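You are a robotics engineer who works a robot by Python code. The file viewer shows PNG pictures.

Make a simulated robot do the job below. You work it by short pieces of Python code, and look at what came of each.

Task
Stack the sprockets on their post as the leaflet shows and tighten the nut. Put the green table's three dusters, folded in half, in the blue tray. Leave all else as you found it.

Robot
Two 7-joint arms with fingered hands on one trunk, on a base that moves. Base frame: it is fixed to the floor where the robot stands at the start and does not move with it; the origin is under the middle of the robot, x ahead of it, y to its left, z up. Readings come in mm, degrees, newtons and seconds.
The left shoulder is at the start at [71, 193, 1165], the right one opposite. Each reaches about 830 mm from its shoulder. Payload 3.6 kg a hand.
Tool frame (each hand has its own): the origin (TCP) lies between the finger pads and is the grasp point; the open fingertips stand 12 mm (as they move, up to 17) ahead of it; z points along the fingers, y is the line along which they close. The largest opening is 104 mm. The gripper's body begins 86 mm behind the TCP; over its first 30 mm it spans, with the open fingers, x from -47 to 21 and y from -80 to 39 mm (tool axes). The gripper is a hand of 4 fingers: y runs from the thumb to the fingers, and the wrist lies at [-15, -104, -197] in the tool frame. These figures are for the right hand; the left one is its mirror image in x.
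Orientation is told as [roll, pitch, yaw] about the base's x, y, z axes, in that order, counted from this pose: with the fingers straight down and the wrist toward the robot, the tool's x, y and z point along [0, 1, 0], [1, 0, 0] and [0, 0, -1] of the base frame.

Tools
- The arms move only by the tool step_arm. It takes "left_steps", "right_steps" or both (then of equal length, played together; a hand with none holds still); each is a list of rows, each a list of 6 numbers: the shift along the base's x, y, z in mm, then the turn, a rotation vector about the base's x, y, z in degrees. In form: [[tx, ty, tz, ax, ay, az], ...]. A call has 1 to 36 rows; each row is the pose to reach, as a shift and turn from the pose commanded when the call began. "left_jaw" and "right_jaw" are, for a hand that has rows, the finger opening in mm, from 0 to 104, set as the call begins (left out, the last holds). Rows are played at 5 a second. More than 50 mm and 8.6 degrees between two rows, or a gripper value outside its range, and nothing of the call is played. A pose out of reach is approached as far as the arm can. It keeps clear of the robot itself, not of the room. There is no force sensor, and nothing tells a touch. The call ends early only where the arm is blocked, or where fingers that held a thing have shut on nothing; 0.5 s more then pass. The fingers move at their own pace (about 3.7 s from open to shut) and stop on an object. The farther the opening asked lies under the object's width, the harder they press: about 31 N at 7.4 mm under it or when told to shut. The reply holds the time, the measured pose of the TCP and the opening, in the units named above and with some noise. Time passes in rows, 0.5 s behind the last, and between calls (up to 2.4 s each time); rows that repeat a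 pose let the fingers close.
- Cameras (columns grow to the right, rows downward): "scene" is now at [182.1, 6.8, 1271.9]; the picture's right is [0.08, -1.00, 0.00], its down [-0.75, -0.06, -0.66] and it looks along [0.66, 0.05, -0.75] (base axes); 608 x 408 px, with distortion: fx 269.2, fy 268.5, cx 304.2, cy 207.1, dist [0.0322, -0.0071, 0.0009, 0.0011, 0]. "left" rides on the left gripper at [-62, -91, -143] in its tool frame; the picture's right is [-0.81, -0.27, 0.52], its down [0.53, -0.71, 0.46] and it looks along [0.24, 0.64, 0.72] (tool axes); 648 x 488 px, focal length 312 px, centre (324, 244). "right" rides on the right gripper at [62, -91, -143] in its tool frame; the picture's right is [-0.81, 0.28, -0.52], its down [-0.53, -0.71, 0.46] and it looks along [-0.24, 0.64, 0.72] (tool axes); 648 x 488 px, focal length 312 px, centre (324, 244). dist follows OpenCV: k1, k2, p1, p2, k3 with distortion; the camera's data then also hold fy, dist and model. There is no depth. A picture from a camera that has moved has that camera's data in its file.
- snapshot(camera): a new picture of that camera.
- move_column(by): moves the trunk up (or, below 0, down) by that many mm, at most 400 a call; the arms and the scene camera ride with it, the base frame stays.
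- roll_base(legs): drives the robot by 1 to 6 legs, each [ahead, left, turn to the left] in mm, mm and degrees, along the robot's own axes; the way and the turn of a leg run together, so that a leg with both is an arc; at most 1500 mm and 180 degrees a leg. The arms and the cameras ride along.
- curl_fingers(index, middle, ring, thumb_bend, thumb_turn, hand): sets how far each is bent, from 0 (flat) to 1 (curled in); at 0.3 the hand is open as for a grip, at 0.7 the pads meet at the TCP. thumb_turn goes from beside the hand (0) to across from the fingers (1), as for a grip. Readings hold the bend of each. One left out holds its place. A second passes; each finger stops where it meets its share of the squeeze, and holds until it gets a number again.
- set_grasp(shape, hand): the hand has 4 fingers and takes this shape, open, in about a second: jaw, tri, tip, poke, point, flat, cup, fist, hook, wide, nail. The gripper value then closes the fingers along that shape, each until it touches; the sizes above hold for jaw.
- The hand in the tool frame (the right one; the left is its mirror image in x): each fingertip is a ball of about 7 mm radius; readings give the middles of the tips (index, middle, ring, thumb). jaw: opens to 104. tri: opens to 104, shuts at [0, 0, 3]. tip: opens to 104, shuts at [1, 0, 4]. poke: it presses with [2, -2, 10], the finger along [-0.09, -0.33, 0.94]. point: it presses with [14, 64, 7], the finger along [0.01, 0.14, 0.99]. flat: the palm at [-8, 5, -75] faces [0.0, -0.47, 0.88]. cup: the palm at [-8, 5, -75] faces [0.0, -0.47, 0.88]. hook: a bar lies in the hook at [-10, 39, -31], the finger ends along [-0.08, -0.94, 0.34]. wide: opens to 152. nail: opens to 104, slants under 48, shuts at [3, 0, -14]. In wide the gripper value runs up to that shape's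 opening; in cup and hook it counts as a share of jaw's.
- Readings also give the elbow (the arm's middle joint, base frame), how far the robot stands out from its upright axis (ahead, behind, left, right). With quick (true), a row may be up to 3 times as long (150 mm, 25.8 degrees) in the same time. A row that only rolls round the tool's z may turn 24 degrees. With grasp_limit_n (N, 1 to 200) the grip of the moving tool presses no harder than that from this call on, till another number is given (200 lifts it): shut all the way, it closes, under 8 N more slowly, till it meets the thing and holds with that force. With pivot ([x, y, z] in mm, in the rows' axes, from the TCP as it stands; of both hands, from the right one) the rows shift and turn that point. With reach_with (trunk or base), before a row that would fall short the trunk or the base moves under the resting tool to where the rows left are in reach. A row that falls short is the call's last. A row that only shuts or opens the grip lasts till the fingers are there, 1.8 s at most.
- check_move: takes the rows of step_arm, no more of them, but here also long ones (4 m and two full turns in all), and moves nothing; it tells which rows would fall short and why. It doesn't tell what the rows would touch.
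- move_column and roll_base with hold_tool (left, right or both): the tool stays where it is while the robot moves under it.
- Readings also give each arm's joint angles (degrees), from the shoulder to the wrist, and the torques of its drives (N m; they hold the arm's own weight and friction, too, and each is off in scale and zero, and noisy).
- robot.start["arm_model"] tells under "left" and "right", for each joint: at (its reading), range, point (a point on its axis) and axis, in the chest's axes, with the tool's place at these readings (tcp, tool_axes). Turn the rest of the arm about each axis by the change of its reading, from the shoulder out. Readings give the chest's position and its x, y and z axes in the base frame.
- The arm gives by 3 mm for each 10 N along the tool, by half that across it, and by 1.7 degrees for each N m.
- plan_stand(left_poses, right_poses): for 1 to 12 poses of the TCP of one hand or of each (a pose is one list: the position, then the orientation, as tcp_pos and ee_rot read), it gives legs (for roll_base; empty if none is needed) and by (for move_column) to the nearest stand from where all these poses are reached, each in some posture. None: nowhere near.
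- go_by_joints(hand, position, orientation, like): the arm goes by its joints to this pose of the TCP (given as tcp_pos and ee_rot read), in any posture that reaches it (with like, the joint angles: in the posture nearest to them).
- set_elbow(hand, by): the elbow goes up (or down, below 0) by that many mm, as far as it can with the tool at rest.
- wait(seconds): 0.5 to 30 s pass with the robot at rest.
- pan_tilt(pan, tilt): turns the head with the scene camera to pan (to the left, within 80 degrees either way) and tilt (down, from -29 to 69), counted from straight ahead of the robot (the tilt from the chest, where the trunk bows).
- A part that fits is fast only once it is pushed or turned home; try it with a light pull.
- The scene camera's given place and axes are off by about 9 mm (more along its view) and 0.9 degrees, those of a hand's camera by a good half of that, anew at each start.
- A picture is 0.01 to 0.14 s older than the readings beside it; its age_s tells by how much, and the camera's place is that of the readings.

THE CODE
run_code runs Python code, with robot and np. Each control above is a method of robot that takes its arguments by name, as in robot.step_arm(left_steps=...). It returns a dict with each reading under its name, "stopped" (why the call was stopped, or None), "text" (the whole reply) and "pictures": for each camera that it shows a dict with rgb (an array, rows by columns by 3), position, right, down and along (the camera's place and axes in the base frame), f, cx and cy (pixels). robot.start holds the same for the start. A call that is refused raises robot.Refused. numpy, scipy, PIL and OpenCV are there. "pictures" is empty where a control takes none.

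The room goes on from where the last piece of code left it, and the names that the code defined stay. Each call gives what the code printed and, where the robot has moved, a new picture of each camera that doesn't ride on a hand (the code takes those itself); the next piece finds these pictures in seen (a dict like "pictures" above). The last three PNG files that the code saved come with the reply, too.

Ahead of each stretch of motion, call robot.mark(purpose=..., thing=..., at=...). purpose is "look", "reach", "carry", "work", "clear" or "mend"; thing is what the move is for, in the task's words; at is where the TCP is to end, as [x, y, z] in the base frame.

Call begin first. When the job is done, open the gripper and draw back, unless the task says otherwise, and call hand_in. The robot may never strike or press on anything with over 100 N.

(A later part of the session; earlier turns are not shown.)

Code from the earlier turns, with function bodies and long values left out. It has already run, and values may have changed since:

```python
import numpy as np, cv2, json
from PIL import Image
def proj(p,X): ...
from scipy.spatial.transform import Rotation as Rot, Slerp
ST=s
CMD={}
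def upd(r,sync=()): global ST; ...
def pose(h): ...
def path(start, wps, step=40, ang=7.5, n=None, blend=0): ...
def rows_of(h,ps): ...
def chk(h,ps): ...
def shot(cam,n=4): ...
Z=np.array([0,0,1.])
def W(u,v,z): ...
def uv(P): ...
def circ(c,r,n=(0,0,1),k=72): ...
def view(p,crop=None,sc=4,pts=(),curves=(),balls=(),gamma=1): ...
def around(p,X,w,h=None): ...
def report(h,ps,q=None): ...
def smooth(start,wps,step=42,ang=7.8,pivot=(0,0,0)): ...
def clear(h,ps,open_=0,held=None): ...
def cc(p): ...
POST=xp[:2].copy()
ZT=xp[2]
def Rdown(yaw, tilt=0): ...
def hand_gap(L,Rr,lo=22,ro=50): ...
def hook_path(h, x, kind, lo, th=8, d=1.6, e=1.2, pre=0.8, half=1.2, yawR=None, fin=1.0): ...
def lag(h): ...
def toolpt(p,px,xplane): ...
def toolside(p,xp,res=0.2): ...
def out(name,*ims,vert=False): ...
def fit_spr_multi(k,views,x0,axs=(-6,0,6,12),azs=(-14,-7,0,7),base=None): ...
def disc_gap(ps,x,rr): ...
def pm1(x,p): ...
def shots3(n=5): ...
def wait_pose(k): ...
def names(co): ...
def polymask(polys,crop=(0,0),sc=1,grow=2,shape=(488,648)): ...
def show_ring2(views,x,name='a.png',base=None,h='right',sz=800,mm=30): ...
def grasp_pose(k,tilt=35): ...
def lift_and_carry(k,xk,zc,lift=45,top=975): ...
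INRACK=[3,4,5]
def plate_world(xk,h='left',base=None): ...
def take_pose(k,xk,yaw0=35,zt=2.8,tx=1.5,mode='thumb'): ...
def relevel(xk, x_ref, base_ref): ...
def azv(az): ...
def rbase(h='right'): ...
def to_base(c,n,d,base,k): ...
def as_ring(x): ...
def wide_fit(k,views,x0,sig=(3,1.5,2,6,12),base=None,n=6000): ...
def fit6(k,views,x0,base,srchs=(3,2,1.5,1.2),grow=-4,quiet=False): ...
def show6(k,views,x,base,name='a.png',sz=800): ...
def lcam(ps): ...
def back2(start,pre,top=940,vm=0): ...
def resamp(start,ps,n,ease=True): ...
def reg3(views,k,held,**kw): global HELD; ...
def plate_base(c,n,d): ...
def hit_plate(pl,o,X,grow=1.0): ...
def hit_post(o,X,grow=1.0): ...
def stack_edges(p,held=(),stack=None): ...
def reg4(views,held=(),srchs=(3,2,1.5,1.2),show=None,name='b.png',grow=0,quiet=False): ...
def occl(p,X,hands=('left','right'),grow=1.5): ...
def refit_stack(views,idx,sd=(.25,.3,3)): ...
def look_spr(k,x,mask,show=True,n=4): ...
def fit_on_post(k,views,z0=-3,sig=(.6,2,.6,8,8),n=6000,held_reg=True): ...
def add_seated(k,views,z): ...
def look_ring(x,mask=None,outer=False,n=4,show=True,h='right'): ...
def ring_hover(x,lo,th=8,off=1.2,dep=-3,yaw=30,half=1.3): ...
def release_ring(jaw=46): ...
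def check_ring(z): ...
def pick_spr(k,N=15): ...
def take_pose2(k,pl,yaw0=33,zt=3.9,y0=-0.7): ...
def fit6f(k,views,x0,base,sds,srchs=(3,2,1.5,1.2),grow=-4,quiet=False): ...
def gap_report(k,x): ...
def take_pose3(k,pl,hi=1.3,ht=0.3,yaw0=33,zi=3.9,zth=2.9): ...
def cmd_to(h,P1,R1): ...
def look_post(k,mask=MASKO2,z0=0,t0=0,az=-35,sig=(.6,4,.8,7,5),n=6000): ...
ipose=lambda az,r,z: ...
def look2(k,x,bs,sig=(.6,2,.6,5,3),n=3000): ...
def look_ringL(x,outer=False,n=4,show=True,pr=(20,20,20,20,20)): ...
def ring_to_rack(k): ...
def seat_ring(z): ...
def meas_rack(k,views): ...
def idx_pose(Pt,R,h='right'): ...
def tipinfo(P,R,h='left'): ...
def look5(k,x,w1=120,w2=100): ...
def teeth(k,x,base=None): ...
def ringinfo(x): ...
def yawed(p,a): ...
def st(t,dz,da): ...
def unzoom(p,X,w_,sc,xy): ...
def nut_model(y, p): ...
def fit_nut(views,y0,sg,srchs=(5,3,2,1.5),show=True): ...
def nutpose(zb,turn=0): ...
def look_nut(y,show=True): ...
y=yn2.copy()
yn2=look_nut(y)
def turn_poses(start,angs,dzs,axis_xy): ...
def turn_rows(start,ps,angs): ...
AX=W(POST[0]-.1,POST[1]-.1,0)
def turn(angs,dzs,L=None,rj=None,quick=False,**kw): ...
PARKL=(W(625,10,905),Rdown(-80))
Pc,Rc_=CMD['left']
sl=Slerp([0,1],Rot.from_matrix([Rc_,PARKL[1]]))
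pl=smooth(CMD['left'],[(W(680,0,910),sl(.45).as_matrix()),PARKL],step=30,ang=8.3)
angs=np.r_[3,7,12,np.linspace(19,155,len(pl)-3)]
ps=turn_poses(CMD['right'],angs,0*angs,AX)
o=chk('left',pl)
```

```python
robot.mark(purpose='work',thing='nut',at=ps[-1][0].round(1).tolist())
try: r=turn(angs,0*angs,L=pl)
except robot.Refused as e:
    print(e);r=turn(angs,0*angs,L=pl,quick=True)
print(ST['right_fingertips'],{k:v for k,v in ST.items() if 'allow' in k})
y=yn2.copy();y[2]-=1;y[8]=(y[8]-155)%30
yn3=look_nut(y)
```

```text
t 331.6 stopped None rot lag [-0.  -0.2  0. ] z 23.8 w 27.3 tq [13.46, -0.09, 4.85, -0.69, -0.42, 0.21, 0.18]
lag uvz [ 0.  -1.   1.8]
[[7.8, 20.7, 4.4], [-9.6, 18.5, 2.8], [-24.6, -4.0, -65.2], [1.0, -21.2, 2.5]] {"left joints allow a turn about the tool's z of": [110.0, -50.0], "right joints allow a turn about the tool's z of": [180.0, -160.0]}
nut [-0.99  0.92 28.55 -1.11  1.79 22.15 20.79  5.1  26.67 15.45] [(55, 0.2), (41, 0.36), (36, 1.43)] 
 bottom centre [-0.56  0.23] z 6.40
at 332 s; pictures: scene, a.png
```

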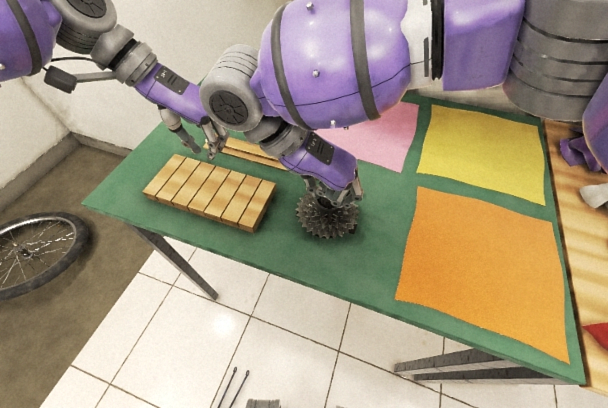

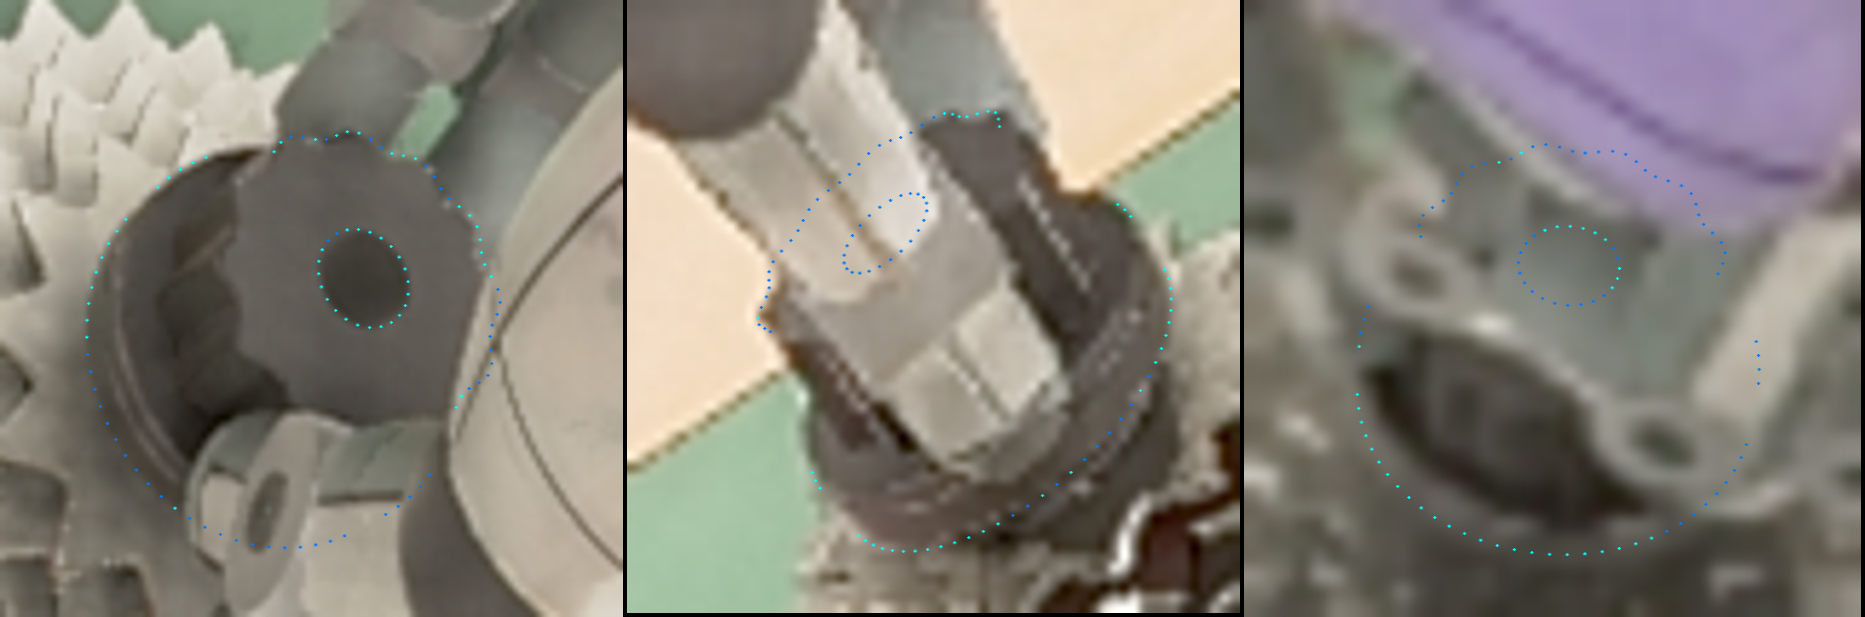

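```python
c0_=shot('left',5)
angs=np.r_[10,np.arange(26,141,19.)];print(angs)
try: r=turn(angs,-angs/360*1.5)
except robot.Refused as e:
    print(e);r=turn(angs,-angs/360*1.5,quick=True)
print(ST['right_fingertips'],{k:v for k,v in ST.items() if 'allow' in k})
c1_=shot('left',5);a=shot('right',3)
X=W(*POST,ZT+10)
def upright(p,X,w_,sc,**kw):
    q=cc(p);im=view(q,around(q,X,w_*1.45),sc,**kw);d=proj(q,X+Z*10)[0]-proj(q,X)[0];an=np.degrees(np.arctan2(d[0],-d[1]))
    im=np.array(Image.fromarray(im).rotate(an,Image.BICUBIC));h=im.shape[0]//2;k=int(w_*sc);return im[h-k:h+k,h-k:h+k]
cv=[circ(W(*POST,ZT+z_),20.9,k=50) for z_ in (0,5.4)]
out('b.png',*[upright(p,X,34,13,gamma=.7,curves=cv) for p in (c0_,c1_)])
```

```text
[ 10.  26.  45.  64.  83. 102. 121. 140.]
t 333.7 stopped None rot lag [-0.2  0.4  0.2] z 23.9 w 25.7 tq [13.37, -0.3, 4.84, 0.52, -0.04, 0.11, 0.09]
lag uvz [-1.  -0.1  2.5]
[[9.2, 20.5, 3.2], [-8.6, 19.9, 3.1], [-24.6, -4.0, -65.2], [-0.4, -20.9, 2.8]] {"right joints allow a turn about the tool's z of": [50.0, -300.0]}
at 334 s; pictures: scene, b.png
```

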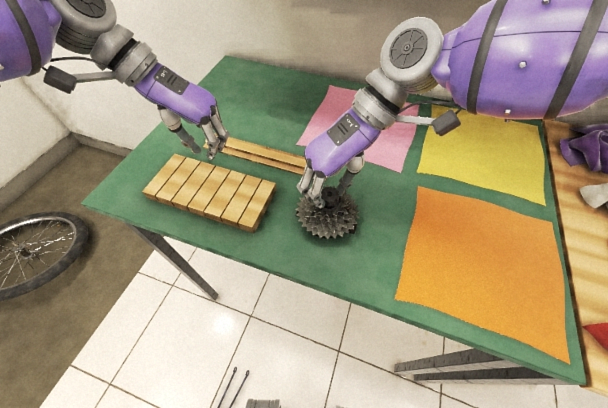

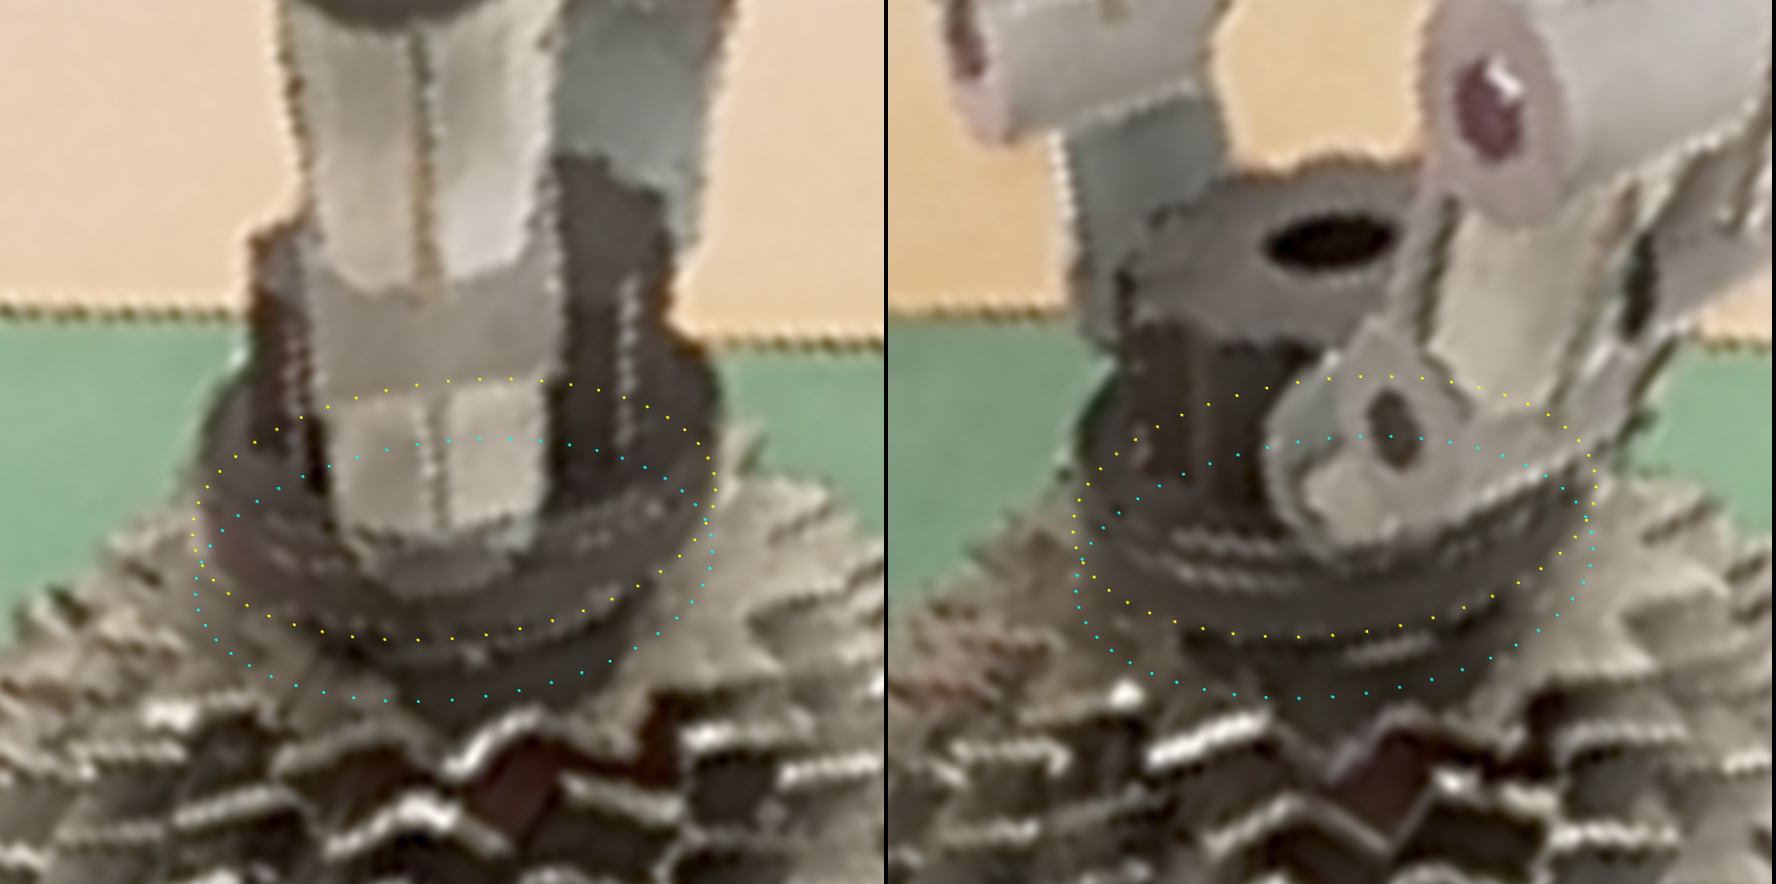

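```python
y=yn2.copy();y[2]-=.5;y[8]=(y[8]-295)%30
yn4=look_nut(y)
yn4=look_nut(yn4)
```

```text
nut [ 0.14  0.08 26.58  0.14 -1.05 22.17 20.85  5.1   9.77 15.49] [(50, 0.2), (28, 0.54), (78, 0.24)] 
 bottom centre [0.09 0.49] z 4.41
nut [ 0.18  0.06 26.6   0.18 -1.15 22.18 20.84  5.07  9.75 15.49] [(49, 0.22), (28, 0.53), (76, 0.23)] 
 bottom centre [0.11 0.51] z 4.42
at 334 s; pictures: a.png
```

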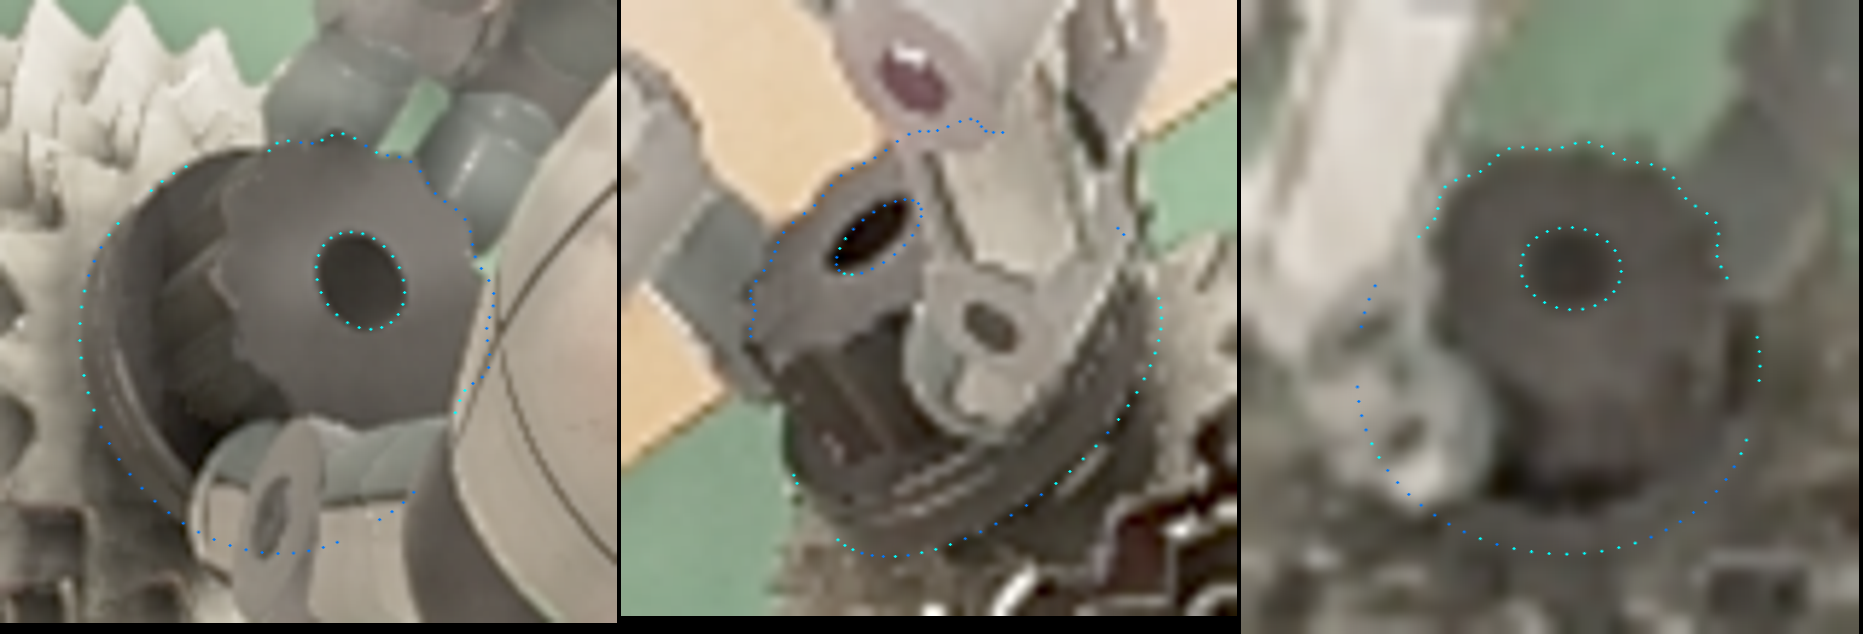

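```python
def rows_unw(h,ps):
    P,R=CMD[h];rows=[];prev=np.zeros(3)
    for p,r in ps:
        v=np.degrees(Rot.from_matrix(r@R.T).as_rotvec());n=np.linalg.norm(v)
        if n>1e-6:
            c_=[v,v*(n-360)/n];v=min(c_,key=lambda w:np.linalg.norm(w-prev))
        prev=v;rows.append([float(t) for t in np.r_[p-P,v]])
    return rows
def playR(ps,rj=None,**kw):
    a=dict(kw,right_steps=rows_unw('right',ps))
    if rj is not None:a['right_jaw']=float(rj)
    r=upd(robot.step_arm(**a));CMD['right']=ps[-1];Pm,Rm=pose('right')
    ea=np.degrees(Rot.from_matrix(Rm@ps[-1][1].T).as_rotvec())
    print('stopped',r['stopped'],'rot lag',ea.round(1),'lag',uv(Pm-ps[-1][0]).round(1),'z',round(Pm[2]-ZT,1),'w',ST['right_gripper_width'],'tips',[t[:2] for t in np.array(ST['right_fingertips'])[[0,1,3]].tolist()])
    if r['stopped'] or np.abs(ea).max()>8: print(r['text'][:500]);raise RuntimeError('short')
    return r
def npose(yaw,z): R=Rdown(yaw);return (AX+Z*(ZT+z)-R@[0,.3,0],R)
def swing_back(y0,y1,z):
    ys=np.r_[y0,y0+2,np.linspace(y0+14,y1-10,int(np.ceil((y1-y0-24)/23.5))+1),y1]
    return playR([npose(y,z) for y in ys],rj=42)
def stroke(y0,y1,z0,dz,N=18,step=20):
    ys=np.r_[y0-8,np.linspace(y0-24,y1+10,int(np.ceil((y0-y1-34)/step))+1),y1]
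    playR([npose(y0,z0)]*2,rj=15,grasp_limit_n=N)
    return playR([npose(y,z0-dz*(y0-y)/(y0-y1)) for y in ys])
robot.mark(purpose='work',thing='nut',at=npose(72,24)[0].round(1).tolist())
swing_back(-225,72,24.2)
y=yn4.copy();yn5=look_nut(y,show=False)
stroke(72,-243,24.2,1.4)
y=yn5.copy();y[2]-=1;y[8]=(y[8]-315)%30
yn6=look_nut(y)
```

```text
stopped None rot lag [ 0.1 -0.   0.1] lag [-0.1 -0.1  0.2] z 24.4 w 43.3 tips [[9.5, 27.8], [-8.6, 28.0], [0.3, -28.7]]
nut [ 0.56 -0.77 27.64  0.29 -0.54 22.17 20.79  5.06 10.29 15.41] [(57, 0.2), (39, 0.36), (90, 0.26)] 
 bottom centre [ 0.45 -0.57] z 5.47
stopped None rot lag [ 0.1  0.  -0. ] lag [ 0.4  0.1 -0.8] z 23.4 w 28.1 tips [[8.5, 21.9], [-8.8, 21.7], [0.0, -20.8]]
stopped None rot lag [-0.4 -0.  -0.1] lag [-0.9  0.  -0.6] z 22.2 w 27.7 tips [[9.7, 20.0], [-9.5, 22.0], [-0.1, -22.1]]
nut [-1.99  0.45 22.33 -1.98  0.18 22.24 20.92  5.17 26.93 15.51] [(53, 0.29), (38, 0.96), (50, 0.74)] 
 bottom centre [-1.23  0.38] z 0.09
at 343 s; pictures: scene, a.png
```

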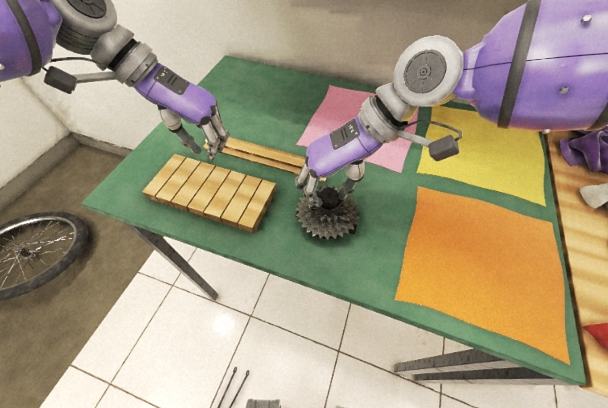

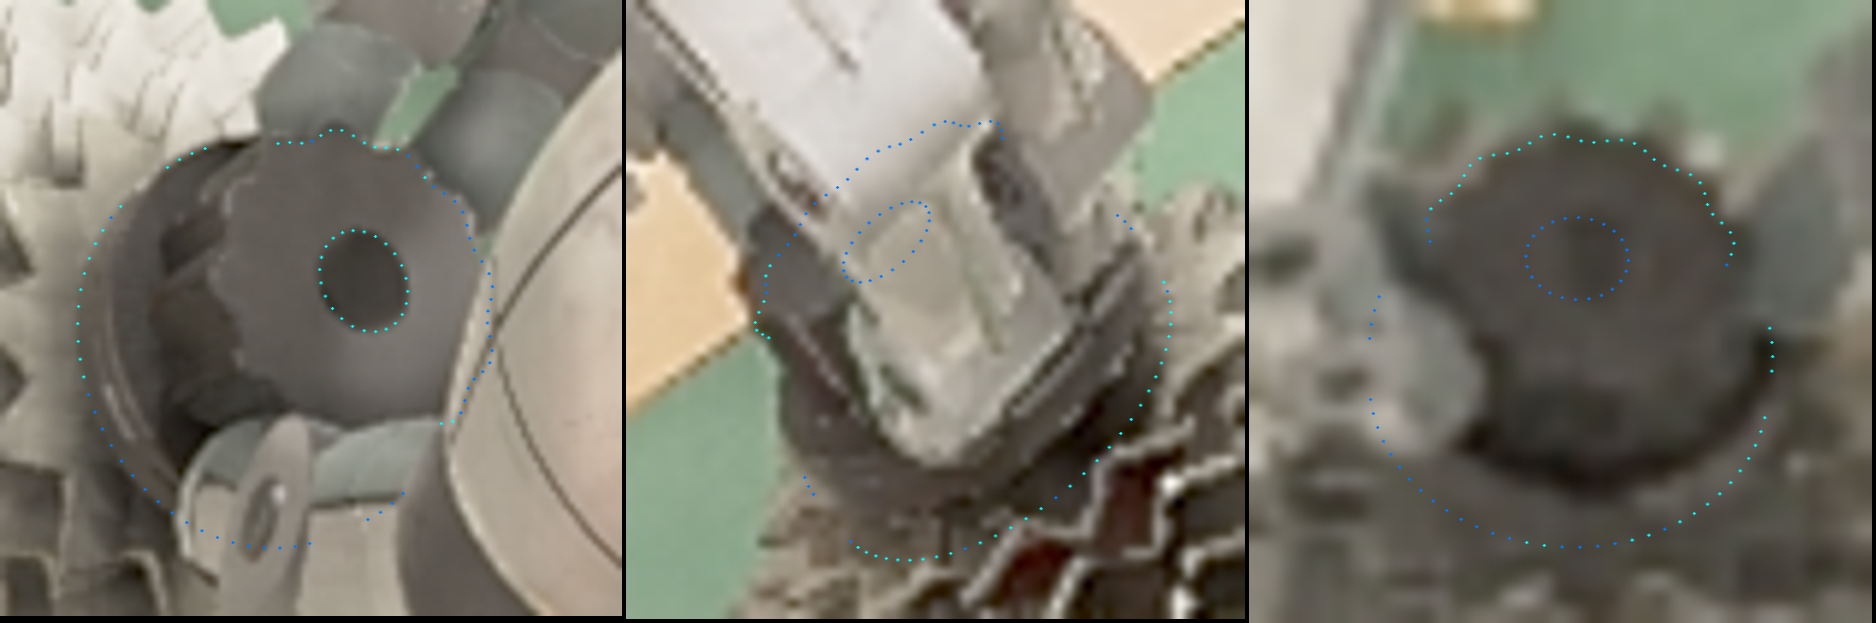

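```python
c2_=shot('left',6);reg4([c2_]);c1_['ve']=c2_['ve'];c0_['ve']=c2_['ve']
cv=[circ(W(*POST,ZT+z_),20.9,k=50) for z_ in (0,5.4)]
out('b.png',*[upright(p,X,30,10,gamma=.6,curves=cv) for p in (c0_,c1_,c2_)])
b=shot('scene',6);a=shot('right',4);reg4([a,b])
y=yn5.copy();y[:5]=[0,0,25.5,0,0];y[8]=26.9
y_=fit_nut([a,b],y,np.r_[.3,.3,5,.7,.7,.1,.1,.1,30,.1])
```

```text
left shift [0.5 0.4] 125 res 0.57
right shift [-0.5 -1.1] 126 res 0.23
scene shift [-0.2  0.4] 176 res 0.40
nut [-0.01  0.09 25.02  0.2   0.15 22.17 20.8   5.11 24.28 15.44] [(52, 0.23), (60, 0.48)] 
 bottom centre [-0.09  0.03] z 2.84
at 343 s; pictures: b.png, a.png
```

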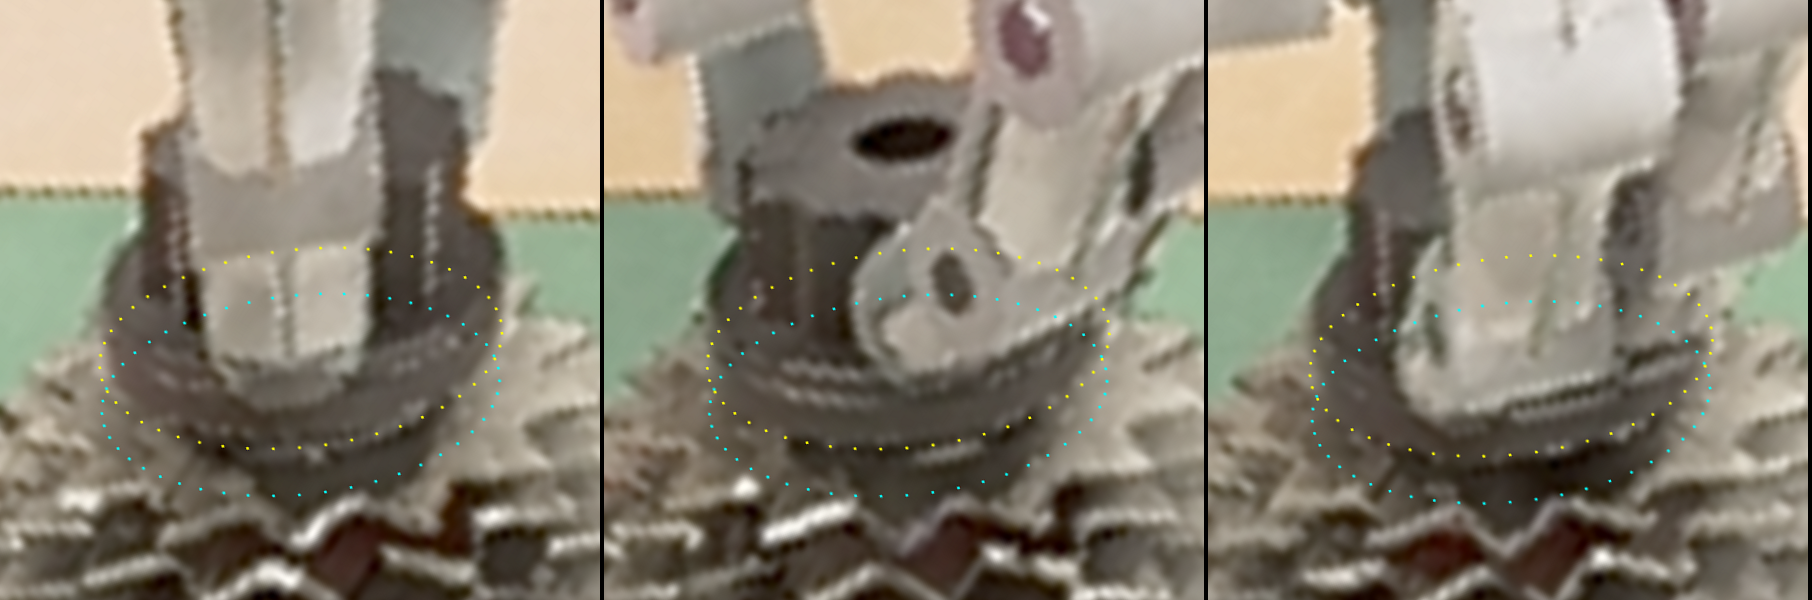

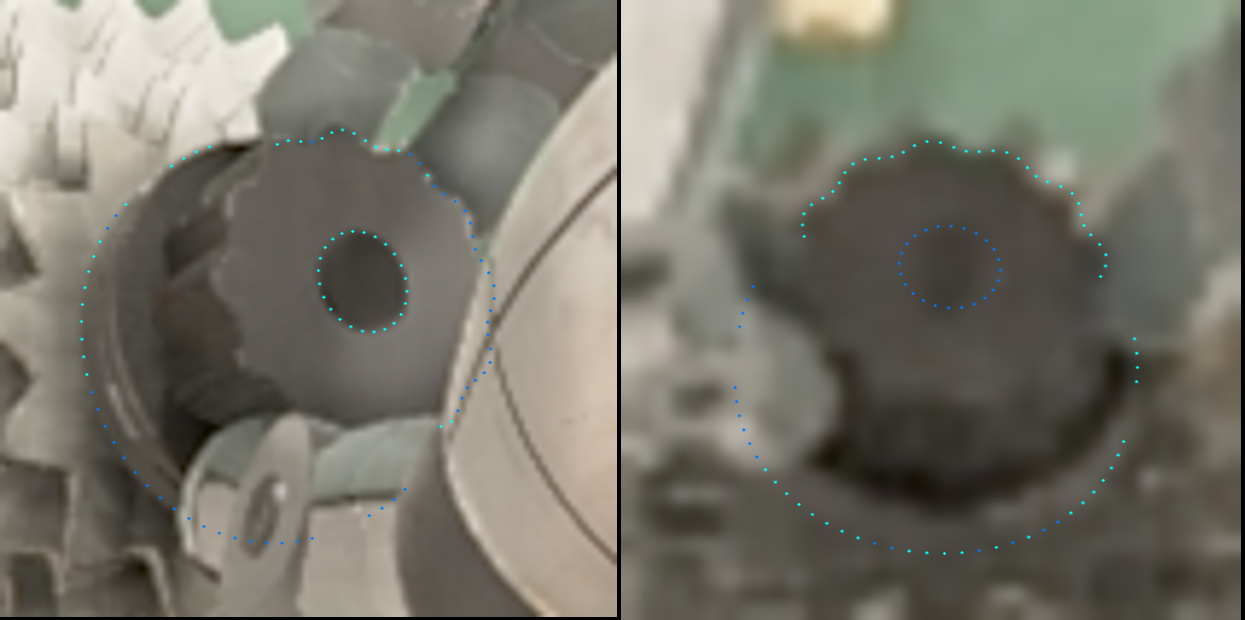

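```python
def nut_z(z0,show=True):
    a=shot('right',4);c=shot('left',4);b=shot('scene',4);reg4([a,c,b],quiet=True);best=None
    y=yn5.copy();y[:5]=[0,0,z0+22.15,0,0]
    return fit_nut([a,c,b],y,np.r_[.4,.4,5,.8,.8,.05,.1,.1,30,.1],show=show),c
robot.mark(purpose='work',thing='nut',at=npose(72,22.5)[0].round(1).tolist())
swing_back(-243,72,22.8)
y,c3_=nut_z(3.3);zb=y[2]-y[5]
stroke(72,-243,zb+19.3,1.4)
c4_=shot('left',5);c4_['ve']=c3_['ve']
out('b.png',*[upright(p,X,30,10,gamma=.6,curves=cv) for p in (c2_,c3_,c4_)])
```

```text
stopped None rot lag [0.1 0.  0.2] lag [-0.1 -0.6 -0. ] z 22.8 w 41.7 tips [[9.4, 27.4], [-9.0, 27.8], [-0.3, -29.5]]
nut [-0.96  0.65 23.31  0.15 -0.32 22.18 20.86  5.03 -5.19 15.49] [(56, 0.26), (40, 0.65), (86, 0.26)] 
 bottom centre [-1.02  0.77] z 1.13
stopped None rot lag [0.1 0.  0.1] lag [-0.1 -0.1  0.6] z 21.0 w 30.4 tips [[9.1, 21.3], [-9.5, 22.9], [-0.2, -21.7]]
stopped None rot lag [-0.3  0.2 -0.2] lag [-0.9 -0.8  1.5] z 20.5 w 25.4 tips [[8.5, 18.4], [-8.3, 22.1], [-1.0, -23.0]]
at 352 s; pictures: scene, a.png, b.png
```

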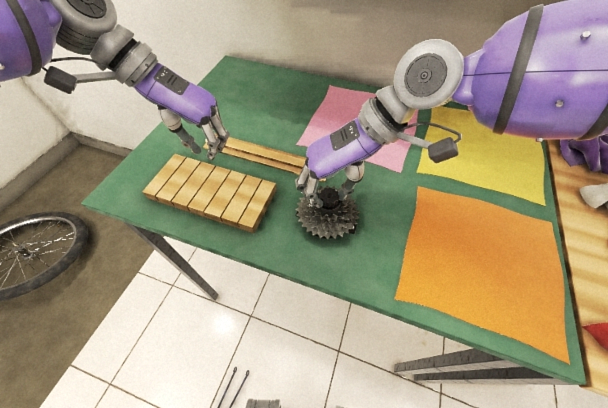

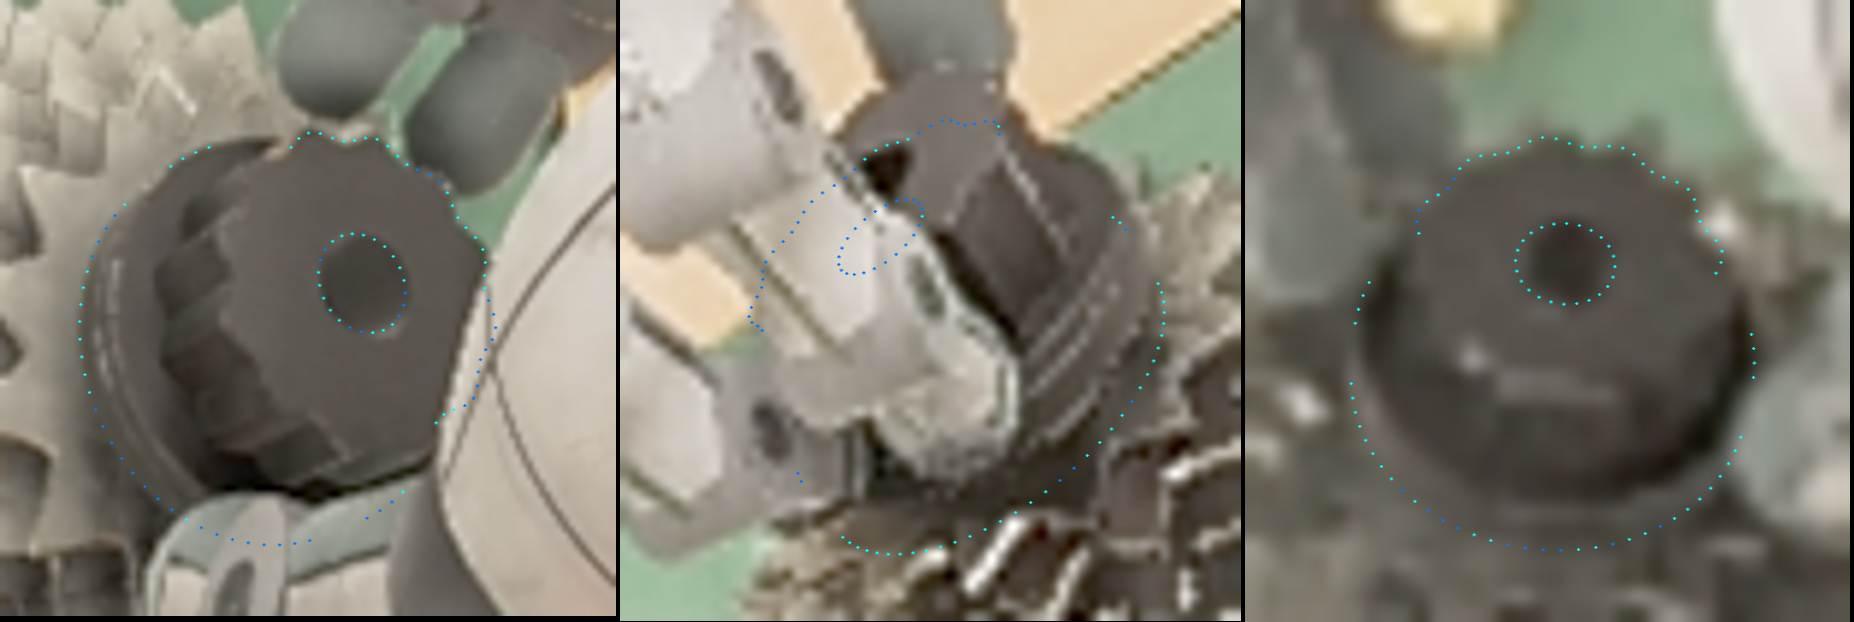

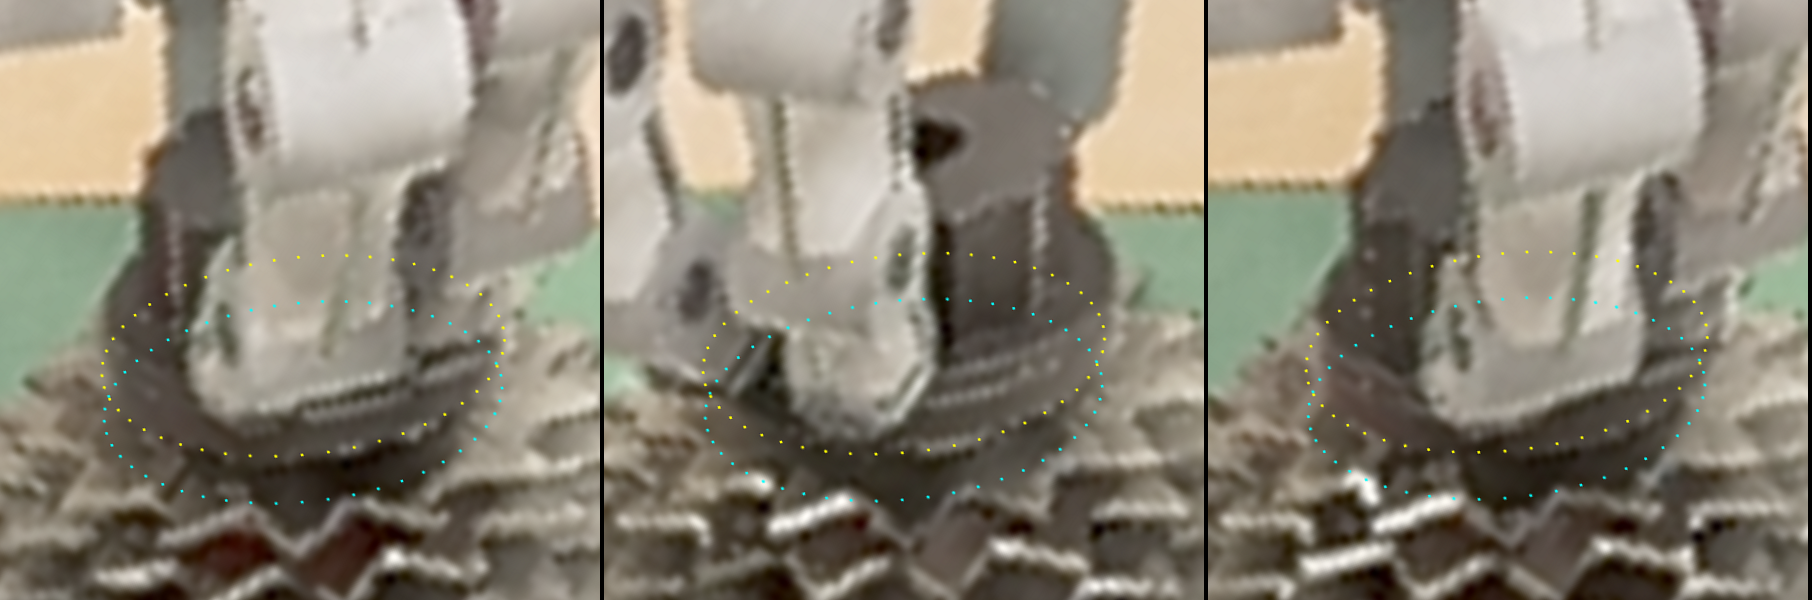

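```python
def align(p,ref):
    g=lambda q:cv2.GaussianBlur(np.asarray(q['rgb'],np.float32).mean(2),(0,0),.8)
    q0=proj(cc(ref),W(*POST,ZT-15))[0];m=np.zeros(ref['rgb'].shape[:2],np.uint8)
    pts=proj(cc(ref),np.vstack([circ(W(*POST,ZT-26),62,k=40),circ(W(*POST,ZT-6),36,k=40)]));cv2.fillConvexPoly(m,cv2.convexHull(pts.astype(np.int32)),1)
    pts=proj(cc(ref),np.vstack([circ(W(*POST,ZT+2),30,k=40),circ(W(*POST,ZT+50),60,k=40)]));cv2.fillConvexPoly(m,cv2.convexHull(pts.astype(np.int32)),0)
    M=np.eye(2,3,dtype=np.float32);_,M=cv2.findTransformECC(g(ref),g(p),M,cv2.MOTION_TRANSLATION,(3,100,1e-5),m,1)
    print(M[:,2].round(2),end=' ');o=dict(ref);o['rgb']=cv2.warpAffine(np.asarray(p['rgb'],np.float32),M,(648,488),flags=cv2.INTER_CUBIC|cv2.WARP_INVERSE_MAP);return o
ref=c1_;ref['ve']=np.zeros(6)
ims=[upright(align(p,ref),W(*POST,ZT+13),26,7,gamma=.6) for p in (c0_,c1_,c2_,c3_,c4_)]
for im in ims:
    for yy in range(0,im.shape[0],30): im[yy,::4]=(0,255,255)
out('b.png',*ims)
```

```text
[ 1.1 -0.2] [-0.  0.] [ 0.3 -0.9] [ 0.4 -0.2] [ 0.1 -0.2]
at 352 s; pictures: b.png
```

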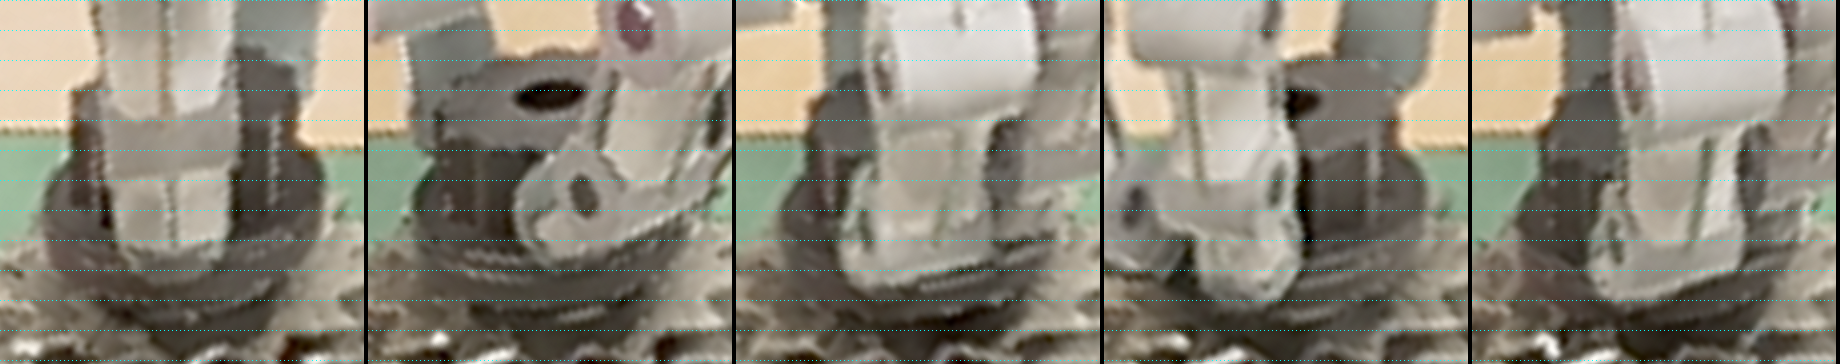

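```python
robot.mark(purpose='work',thing='nut',at=npose(72,21.5)[0].round(1).tolist())
swing_back(-243,72,21.6)
c5_=shot('left',5)
playR([npose(72,21.6)]*2,rj=15,grasp_limit_n=18);a0=shot('right',3)
y0,y1=72,-243
ys=np.r_[y0-8,np.linspace(y0-24,y1+10,int(np.ceil((y0-y1-34)/20))+1),y1]
playR([npose(y,21.6-1.1*(y0-y)/(y0-y1)) for y in ys]);a1=shot('right',3);c6_=shot('left',5)
print(ST['right_joint torques'])
ims=[upright(align(p,ref),W(*POST,ZT+13),26,8.5,gamma=.6) for p in (c3_,c5_,c4_,c6_)]
for im in ims:
    for yy in range(0,im.shape[0],30): im[yy,::4]=(0,255,255)
out('b.png',*ims)
out('a.png',*[view(p,(300,215,460,375),5,gamma=.6) for p in (a0,a1)])
```

```text
stopped None rot lag [-0.   0.1  0.3] lag [-0.6 -1.  -0.1] z 21.5 w 41.3 tips [[8.9, 28.0], [-8.9, 27.6], [-0.4, -29.2]]
stopped None rot lag [-0.1  0.3  0. ] lag [-0.2 -0.3 -0.5] z 21.1 w 26.9 tips [[9.0, 19.6], [-8.9, 22.3], [0.4, -20.7]]
stopped None rot lag [-0.   0.1 -0. ] lag [-0.5 -0.6 -0.4] z 20.1 w 26.5 tips [[9.0, 18.7], [-8.9, 22.3], [-0.2, -21.9]]
[15.28, 0.3, 7.71, 0.24, 0.36, -0.46, 0.04]
[ 0.4 -0.2] [ 0.4 -1.2] [ 0.1 -0.2] [ 0.2 -0.6]
at 362 s; pictures: scene, b.png, a.png
```

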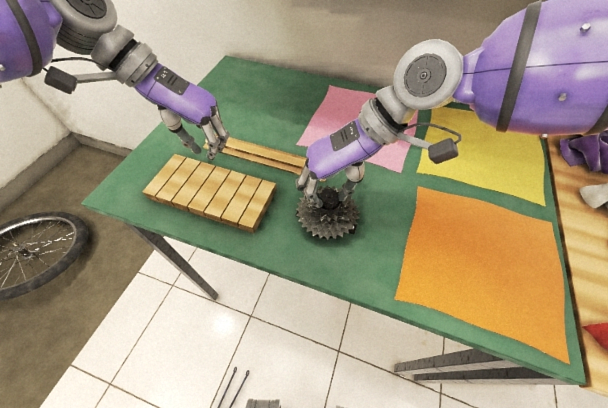

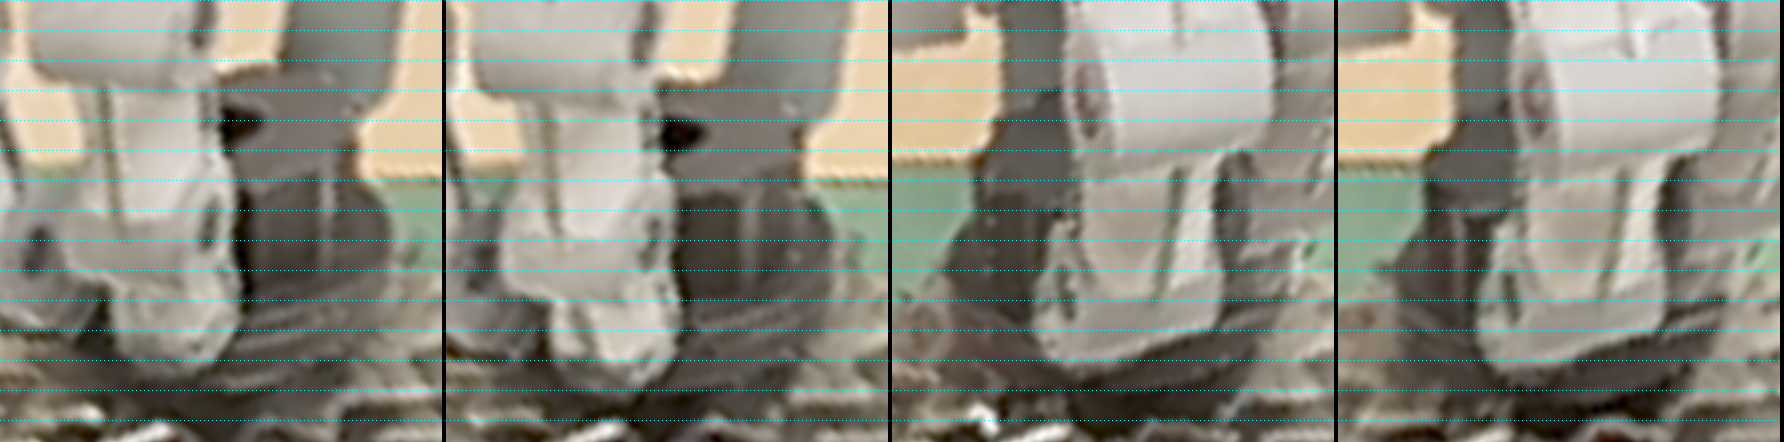

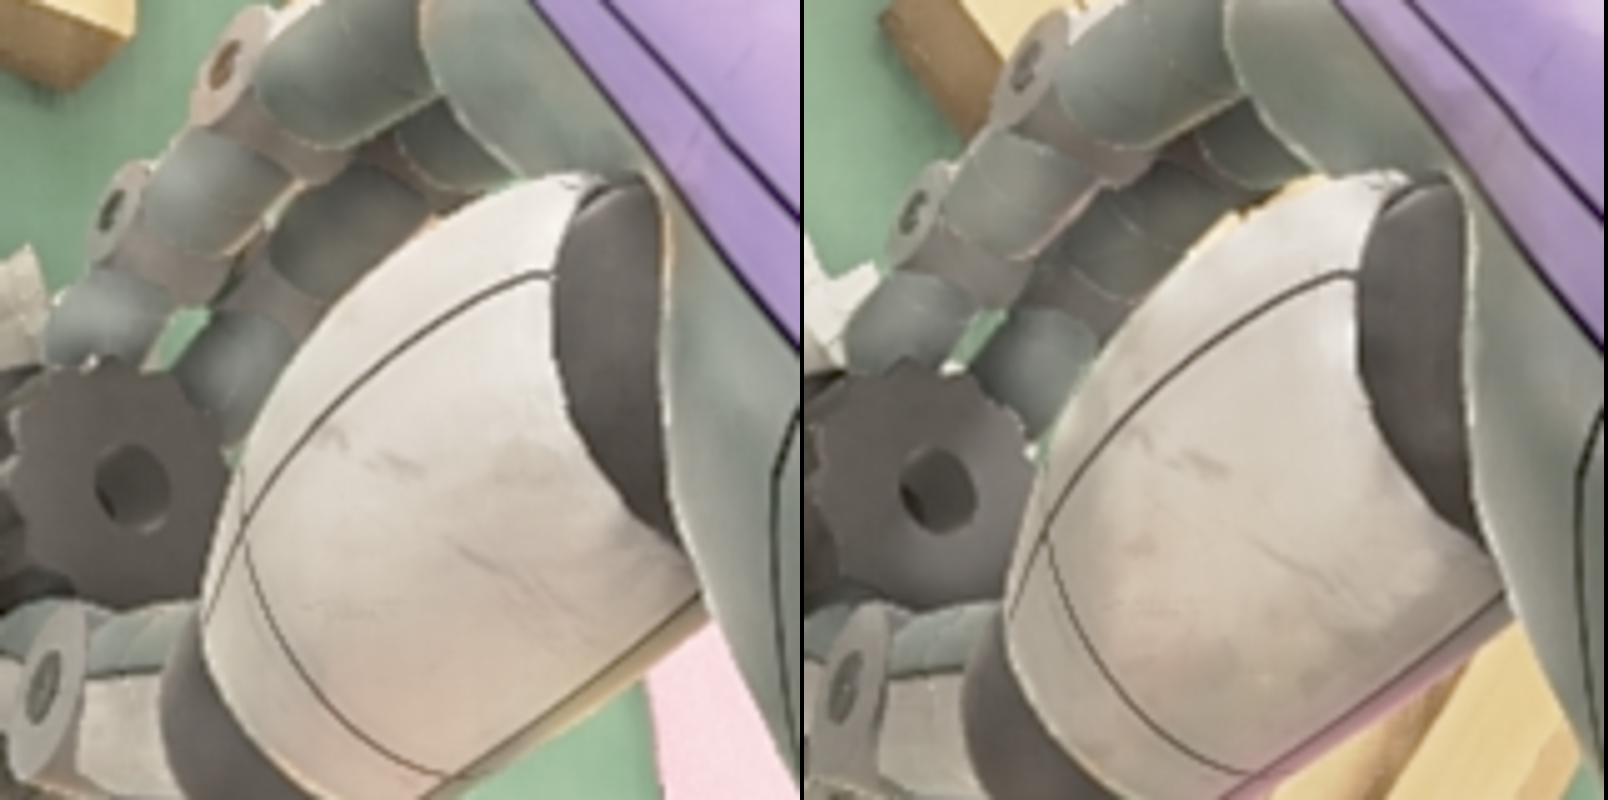

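```python
robot.mark(purpose='work',thing='nut',at=npose(72,20.5)[0].round(1).tolist())
swing_back(-243,72,20.5)
c7_=shot('left',5)
playR([npose(72,20.5)]*2,rj=10,grasp_limit_n=200);a0=shot('right',3)
yaw=72;pics=[a0];x0=np.array(ST['right_fingertips'])[[0,1,3],0]
def seg(y0,y1,step=18):
    n=int(np.ceil((y0-y1)/step));return playR([npose(y,20.5-1.1*(72-y)/315) for y in np.linspace(y0,y1,n+1)[1:]])
for y1 in (-50,-115,-180,-243):
    seg(yaw,y1);yaw=y1;pics.append(shot('right',3))
    Pm,Rm=pose('right');ea=np.degrees(Rot.from_matrix(Rm@CMD['right'][1].T).as_rotvec())[2]
    dx=np.array(ST['right_fingertips'])[[0,1,3],0]-x0;print(yaw,'rotlag',ea.round(2),dx.round(1),ST['right_joint torques'])
    if ea>0.6 or abs((dx[0]+dx[1])/2-dx[2])>2.2: break
out('a.png',*[view(p,(270,255,370,355),3.7,gamma=.6) for p in pics])
```

```text
stopped None rot lag [0.  0.  0.1] lag [-0.2 -0.2 -0.9] z 19.6 w 42.1 tips [[8.8, 27.6], [-7.7, 28.2], [-0.3, -29.1]]
stopped None rot lag [ 0.1  0.4 -0.1] lag [-0.4 -0.4 -0.6] z 19.9 w 21.8 tips [[10.8, 19.3], [-11.5, 20.8], [-1.5, -20.9]]
stopped None rot lag [ 0.3 -0.4 -0.1] lag [ 0.2 -0.7 -0.9] z 19.2 w 20.7 tips [[11.0, 17.9], [-8.9, 20.3], [-2.4, -21.0]]
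-50 rotlag -0.1 [ 0.2  2.6 -0.9] [14.66, 0.86, 5.77, -0.02, -0.63, 0.97, 0.11]
at 370 s; pictures: scene, a.png
```

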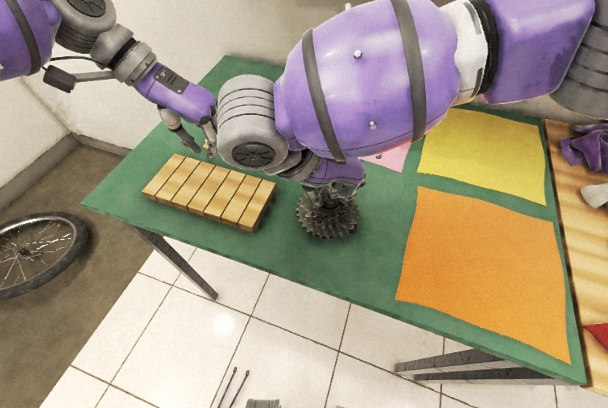

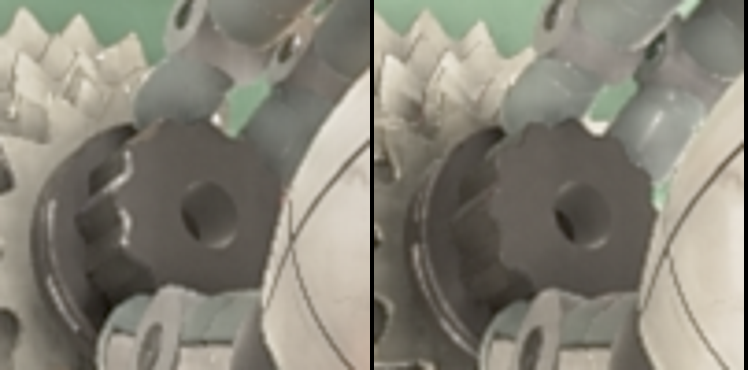

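```python
x0=np.array(ST['right_fingertips'])[[0,1,3],0];pics=[pics[-1]]
for y1 in (-115,-180,-243):
    seg(yaw,y1);yaw=y1;pics.append(shot('right',3))
    Pm,Rm=pose('right');ea=np.degrees(Rot.from_matrix(Rm@CMD['right'][1].T).as_rotvec())[2]
    dx=np.array(ST['right_fingertips'])[[0,1,3],0]-x0;print(yaw,'rotlag',ea.round(2),dx.round(1),ST['right_joint torques'])
    if ea>0.6 or abs((dx[0]+dx[1])/2-dx[2])>3: break
out('a.png',*[view(p,(270,255,370,355),4.5,gamma=.6) for p in pics])
```

```text
stopped None rot lag [-0.1 -0.3  0.2] lag [-0.6 -1.2 -0.9] z 19.0 w 21.8 tips [[9.5, 19.0], [-10.9, 21.2], [0.7, -20.9]]
-115 rotlag 0.2 [-1.5 -2.   3.1] [18.0, 0.95, 6.18, -0.64, -0.42, 1.02, 0.13]
at 371 s; pictures: scene, a.png
```

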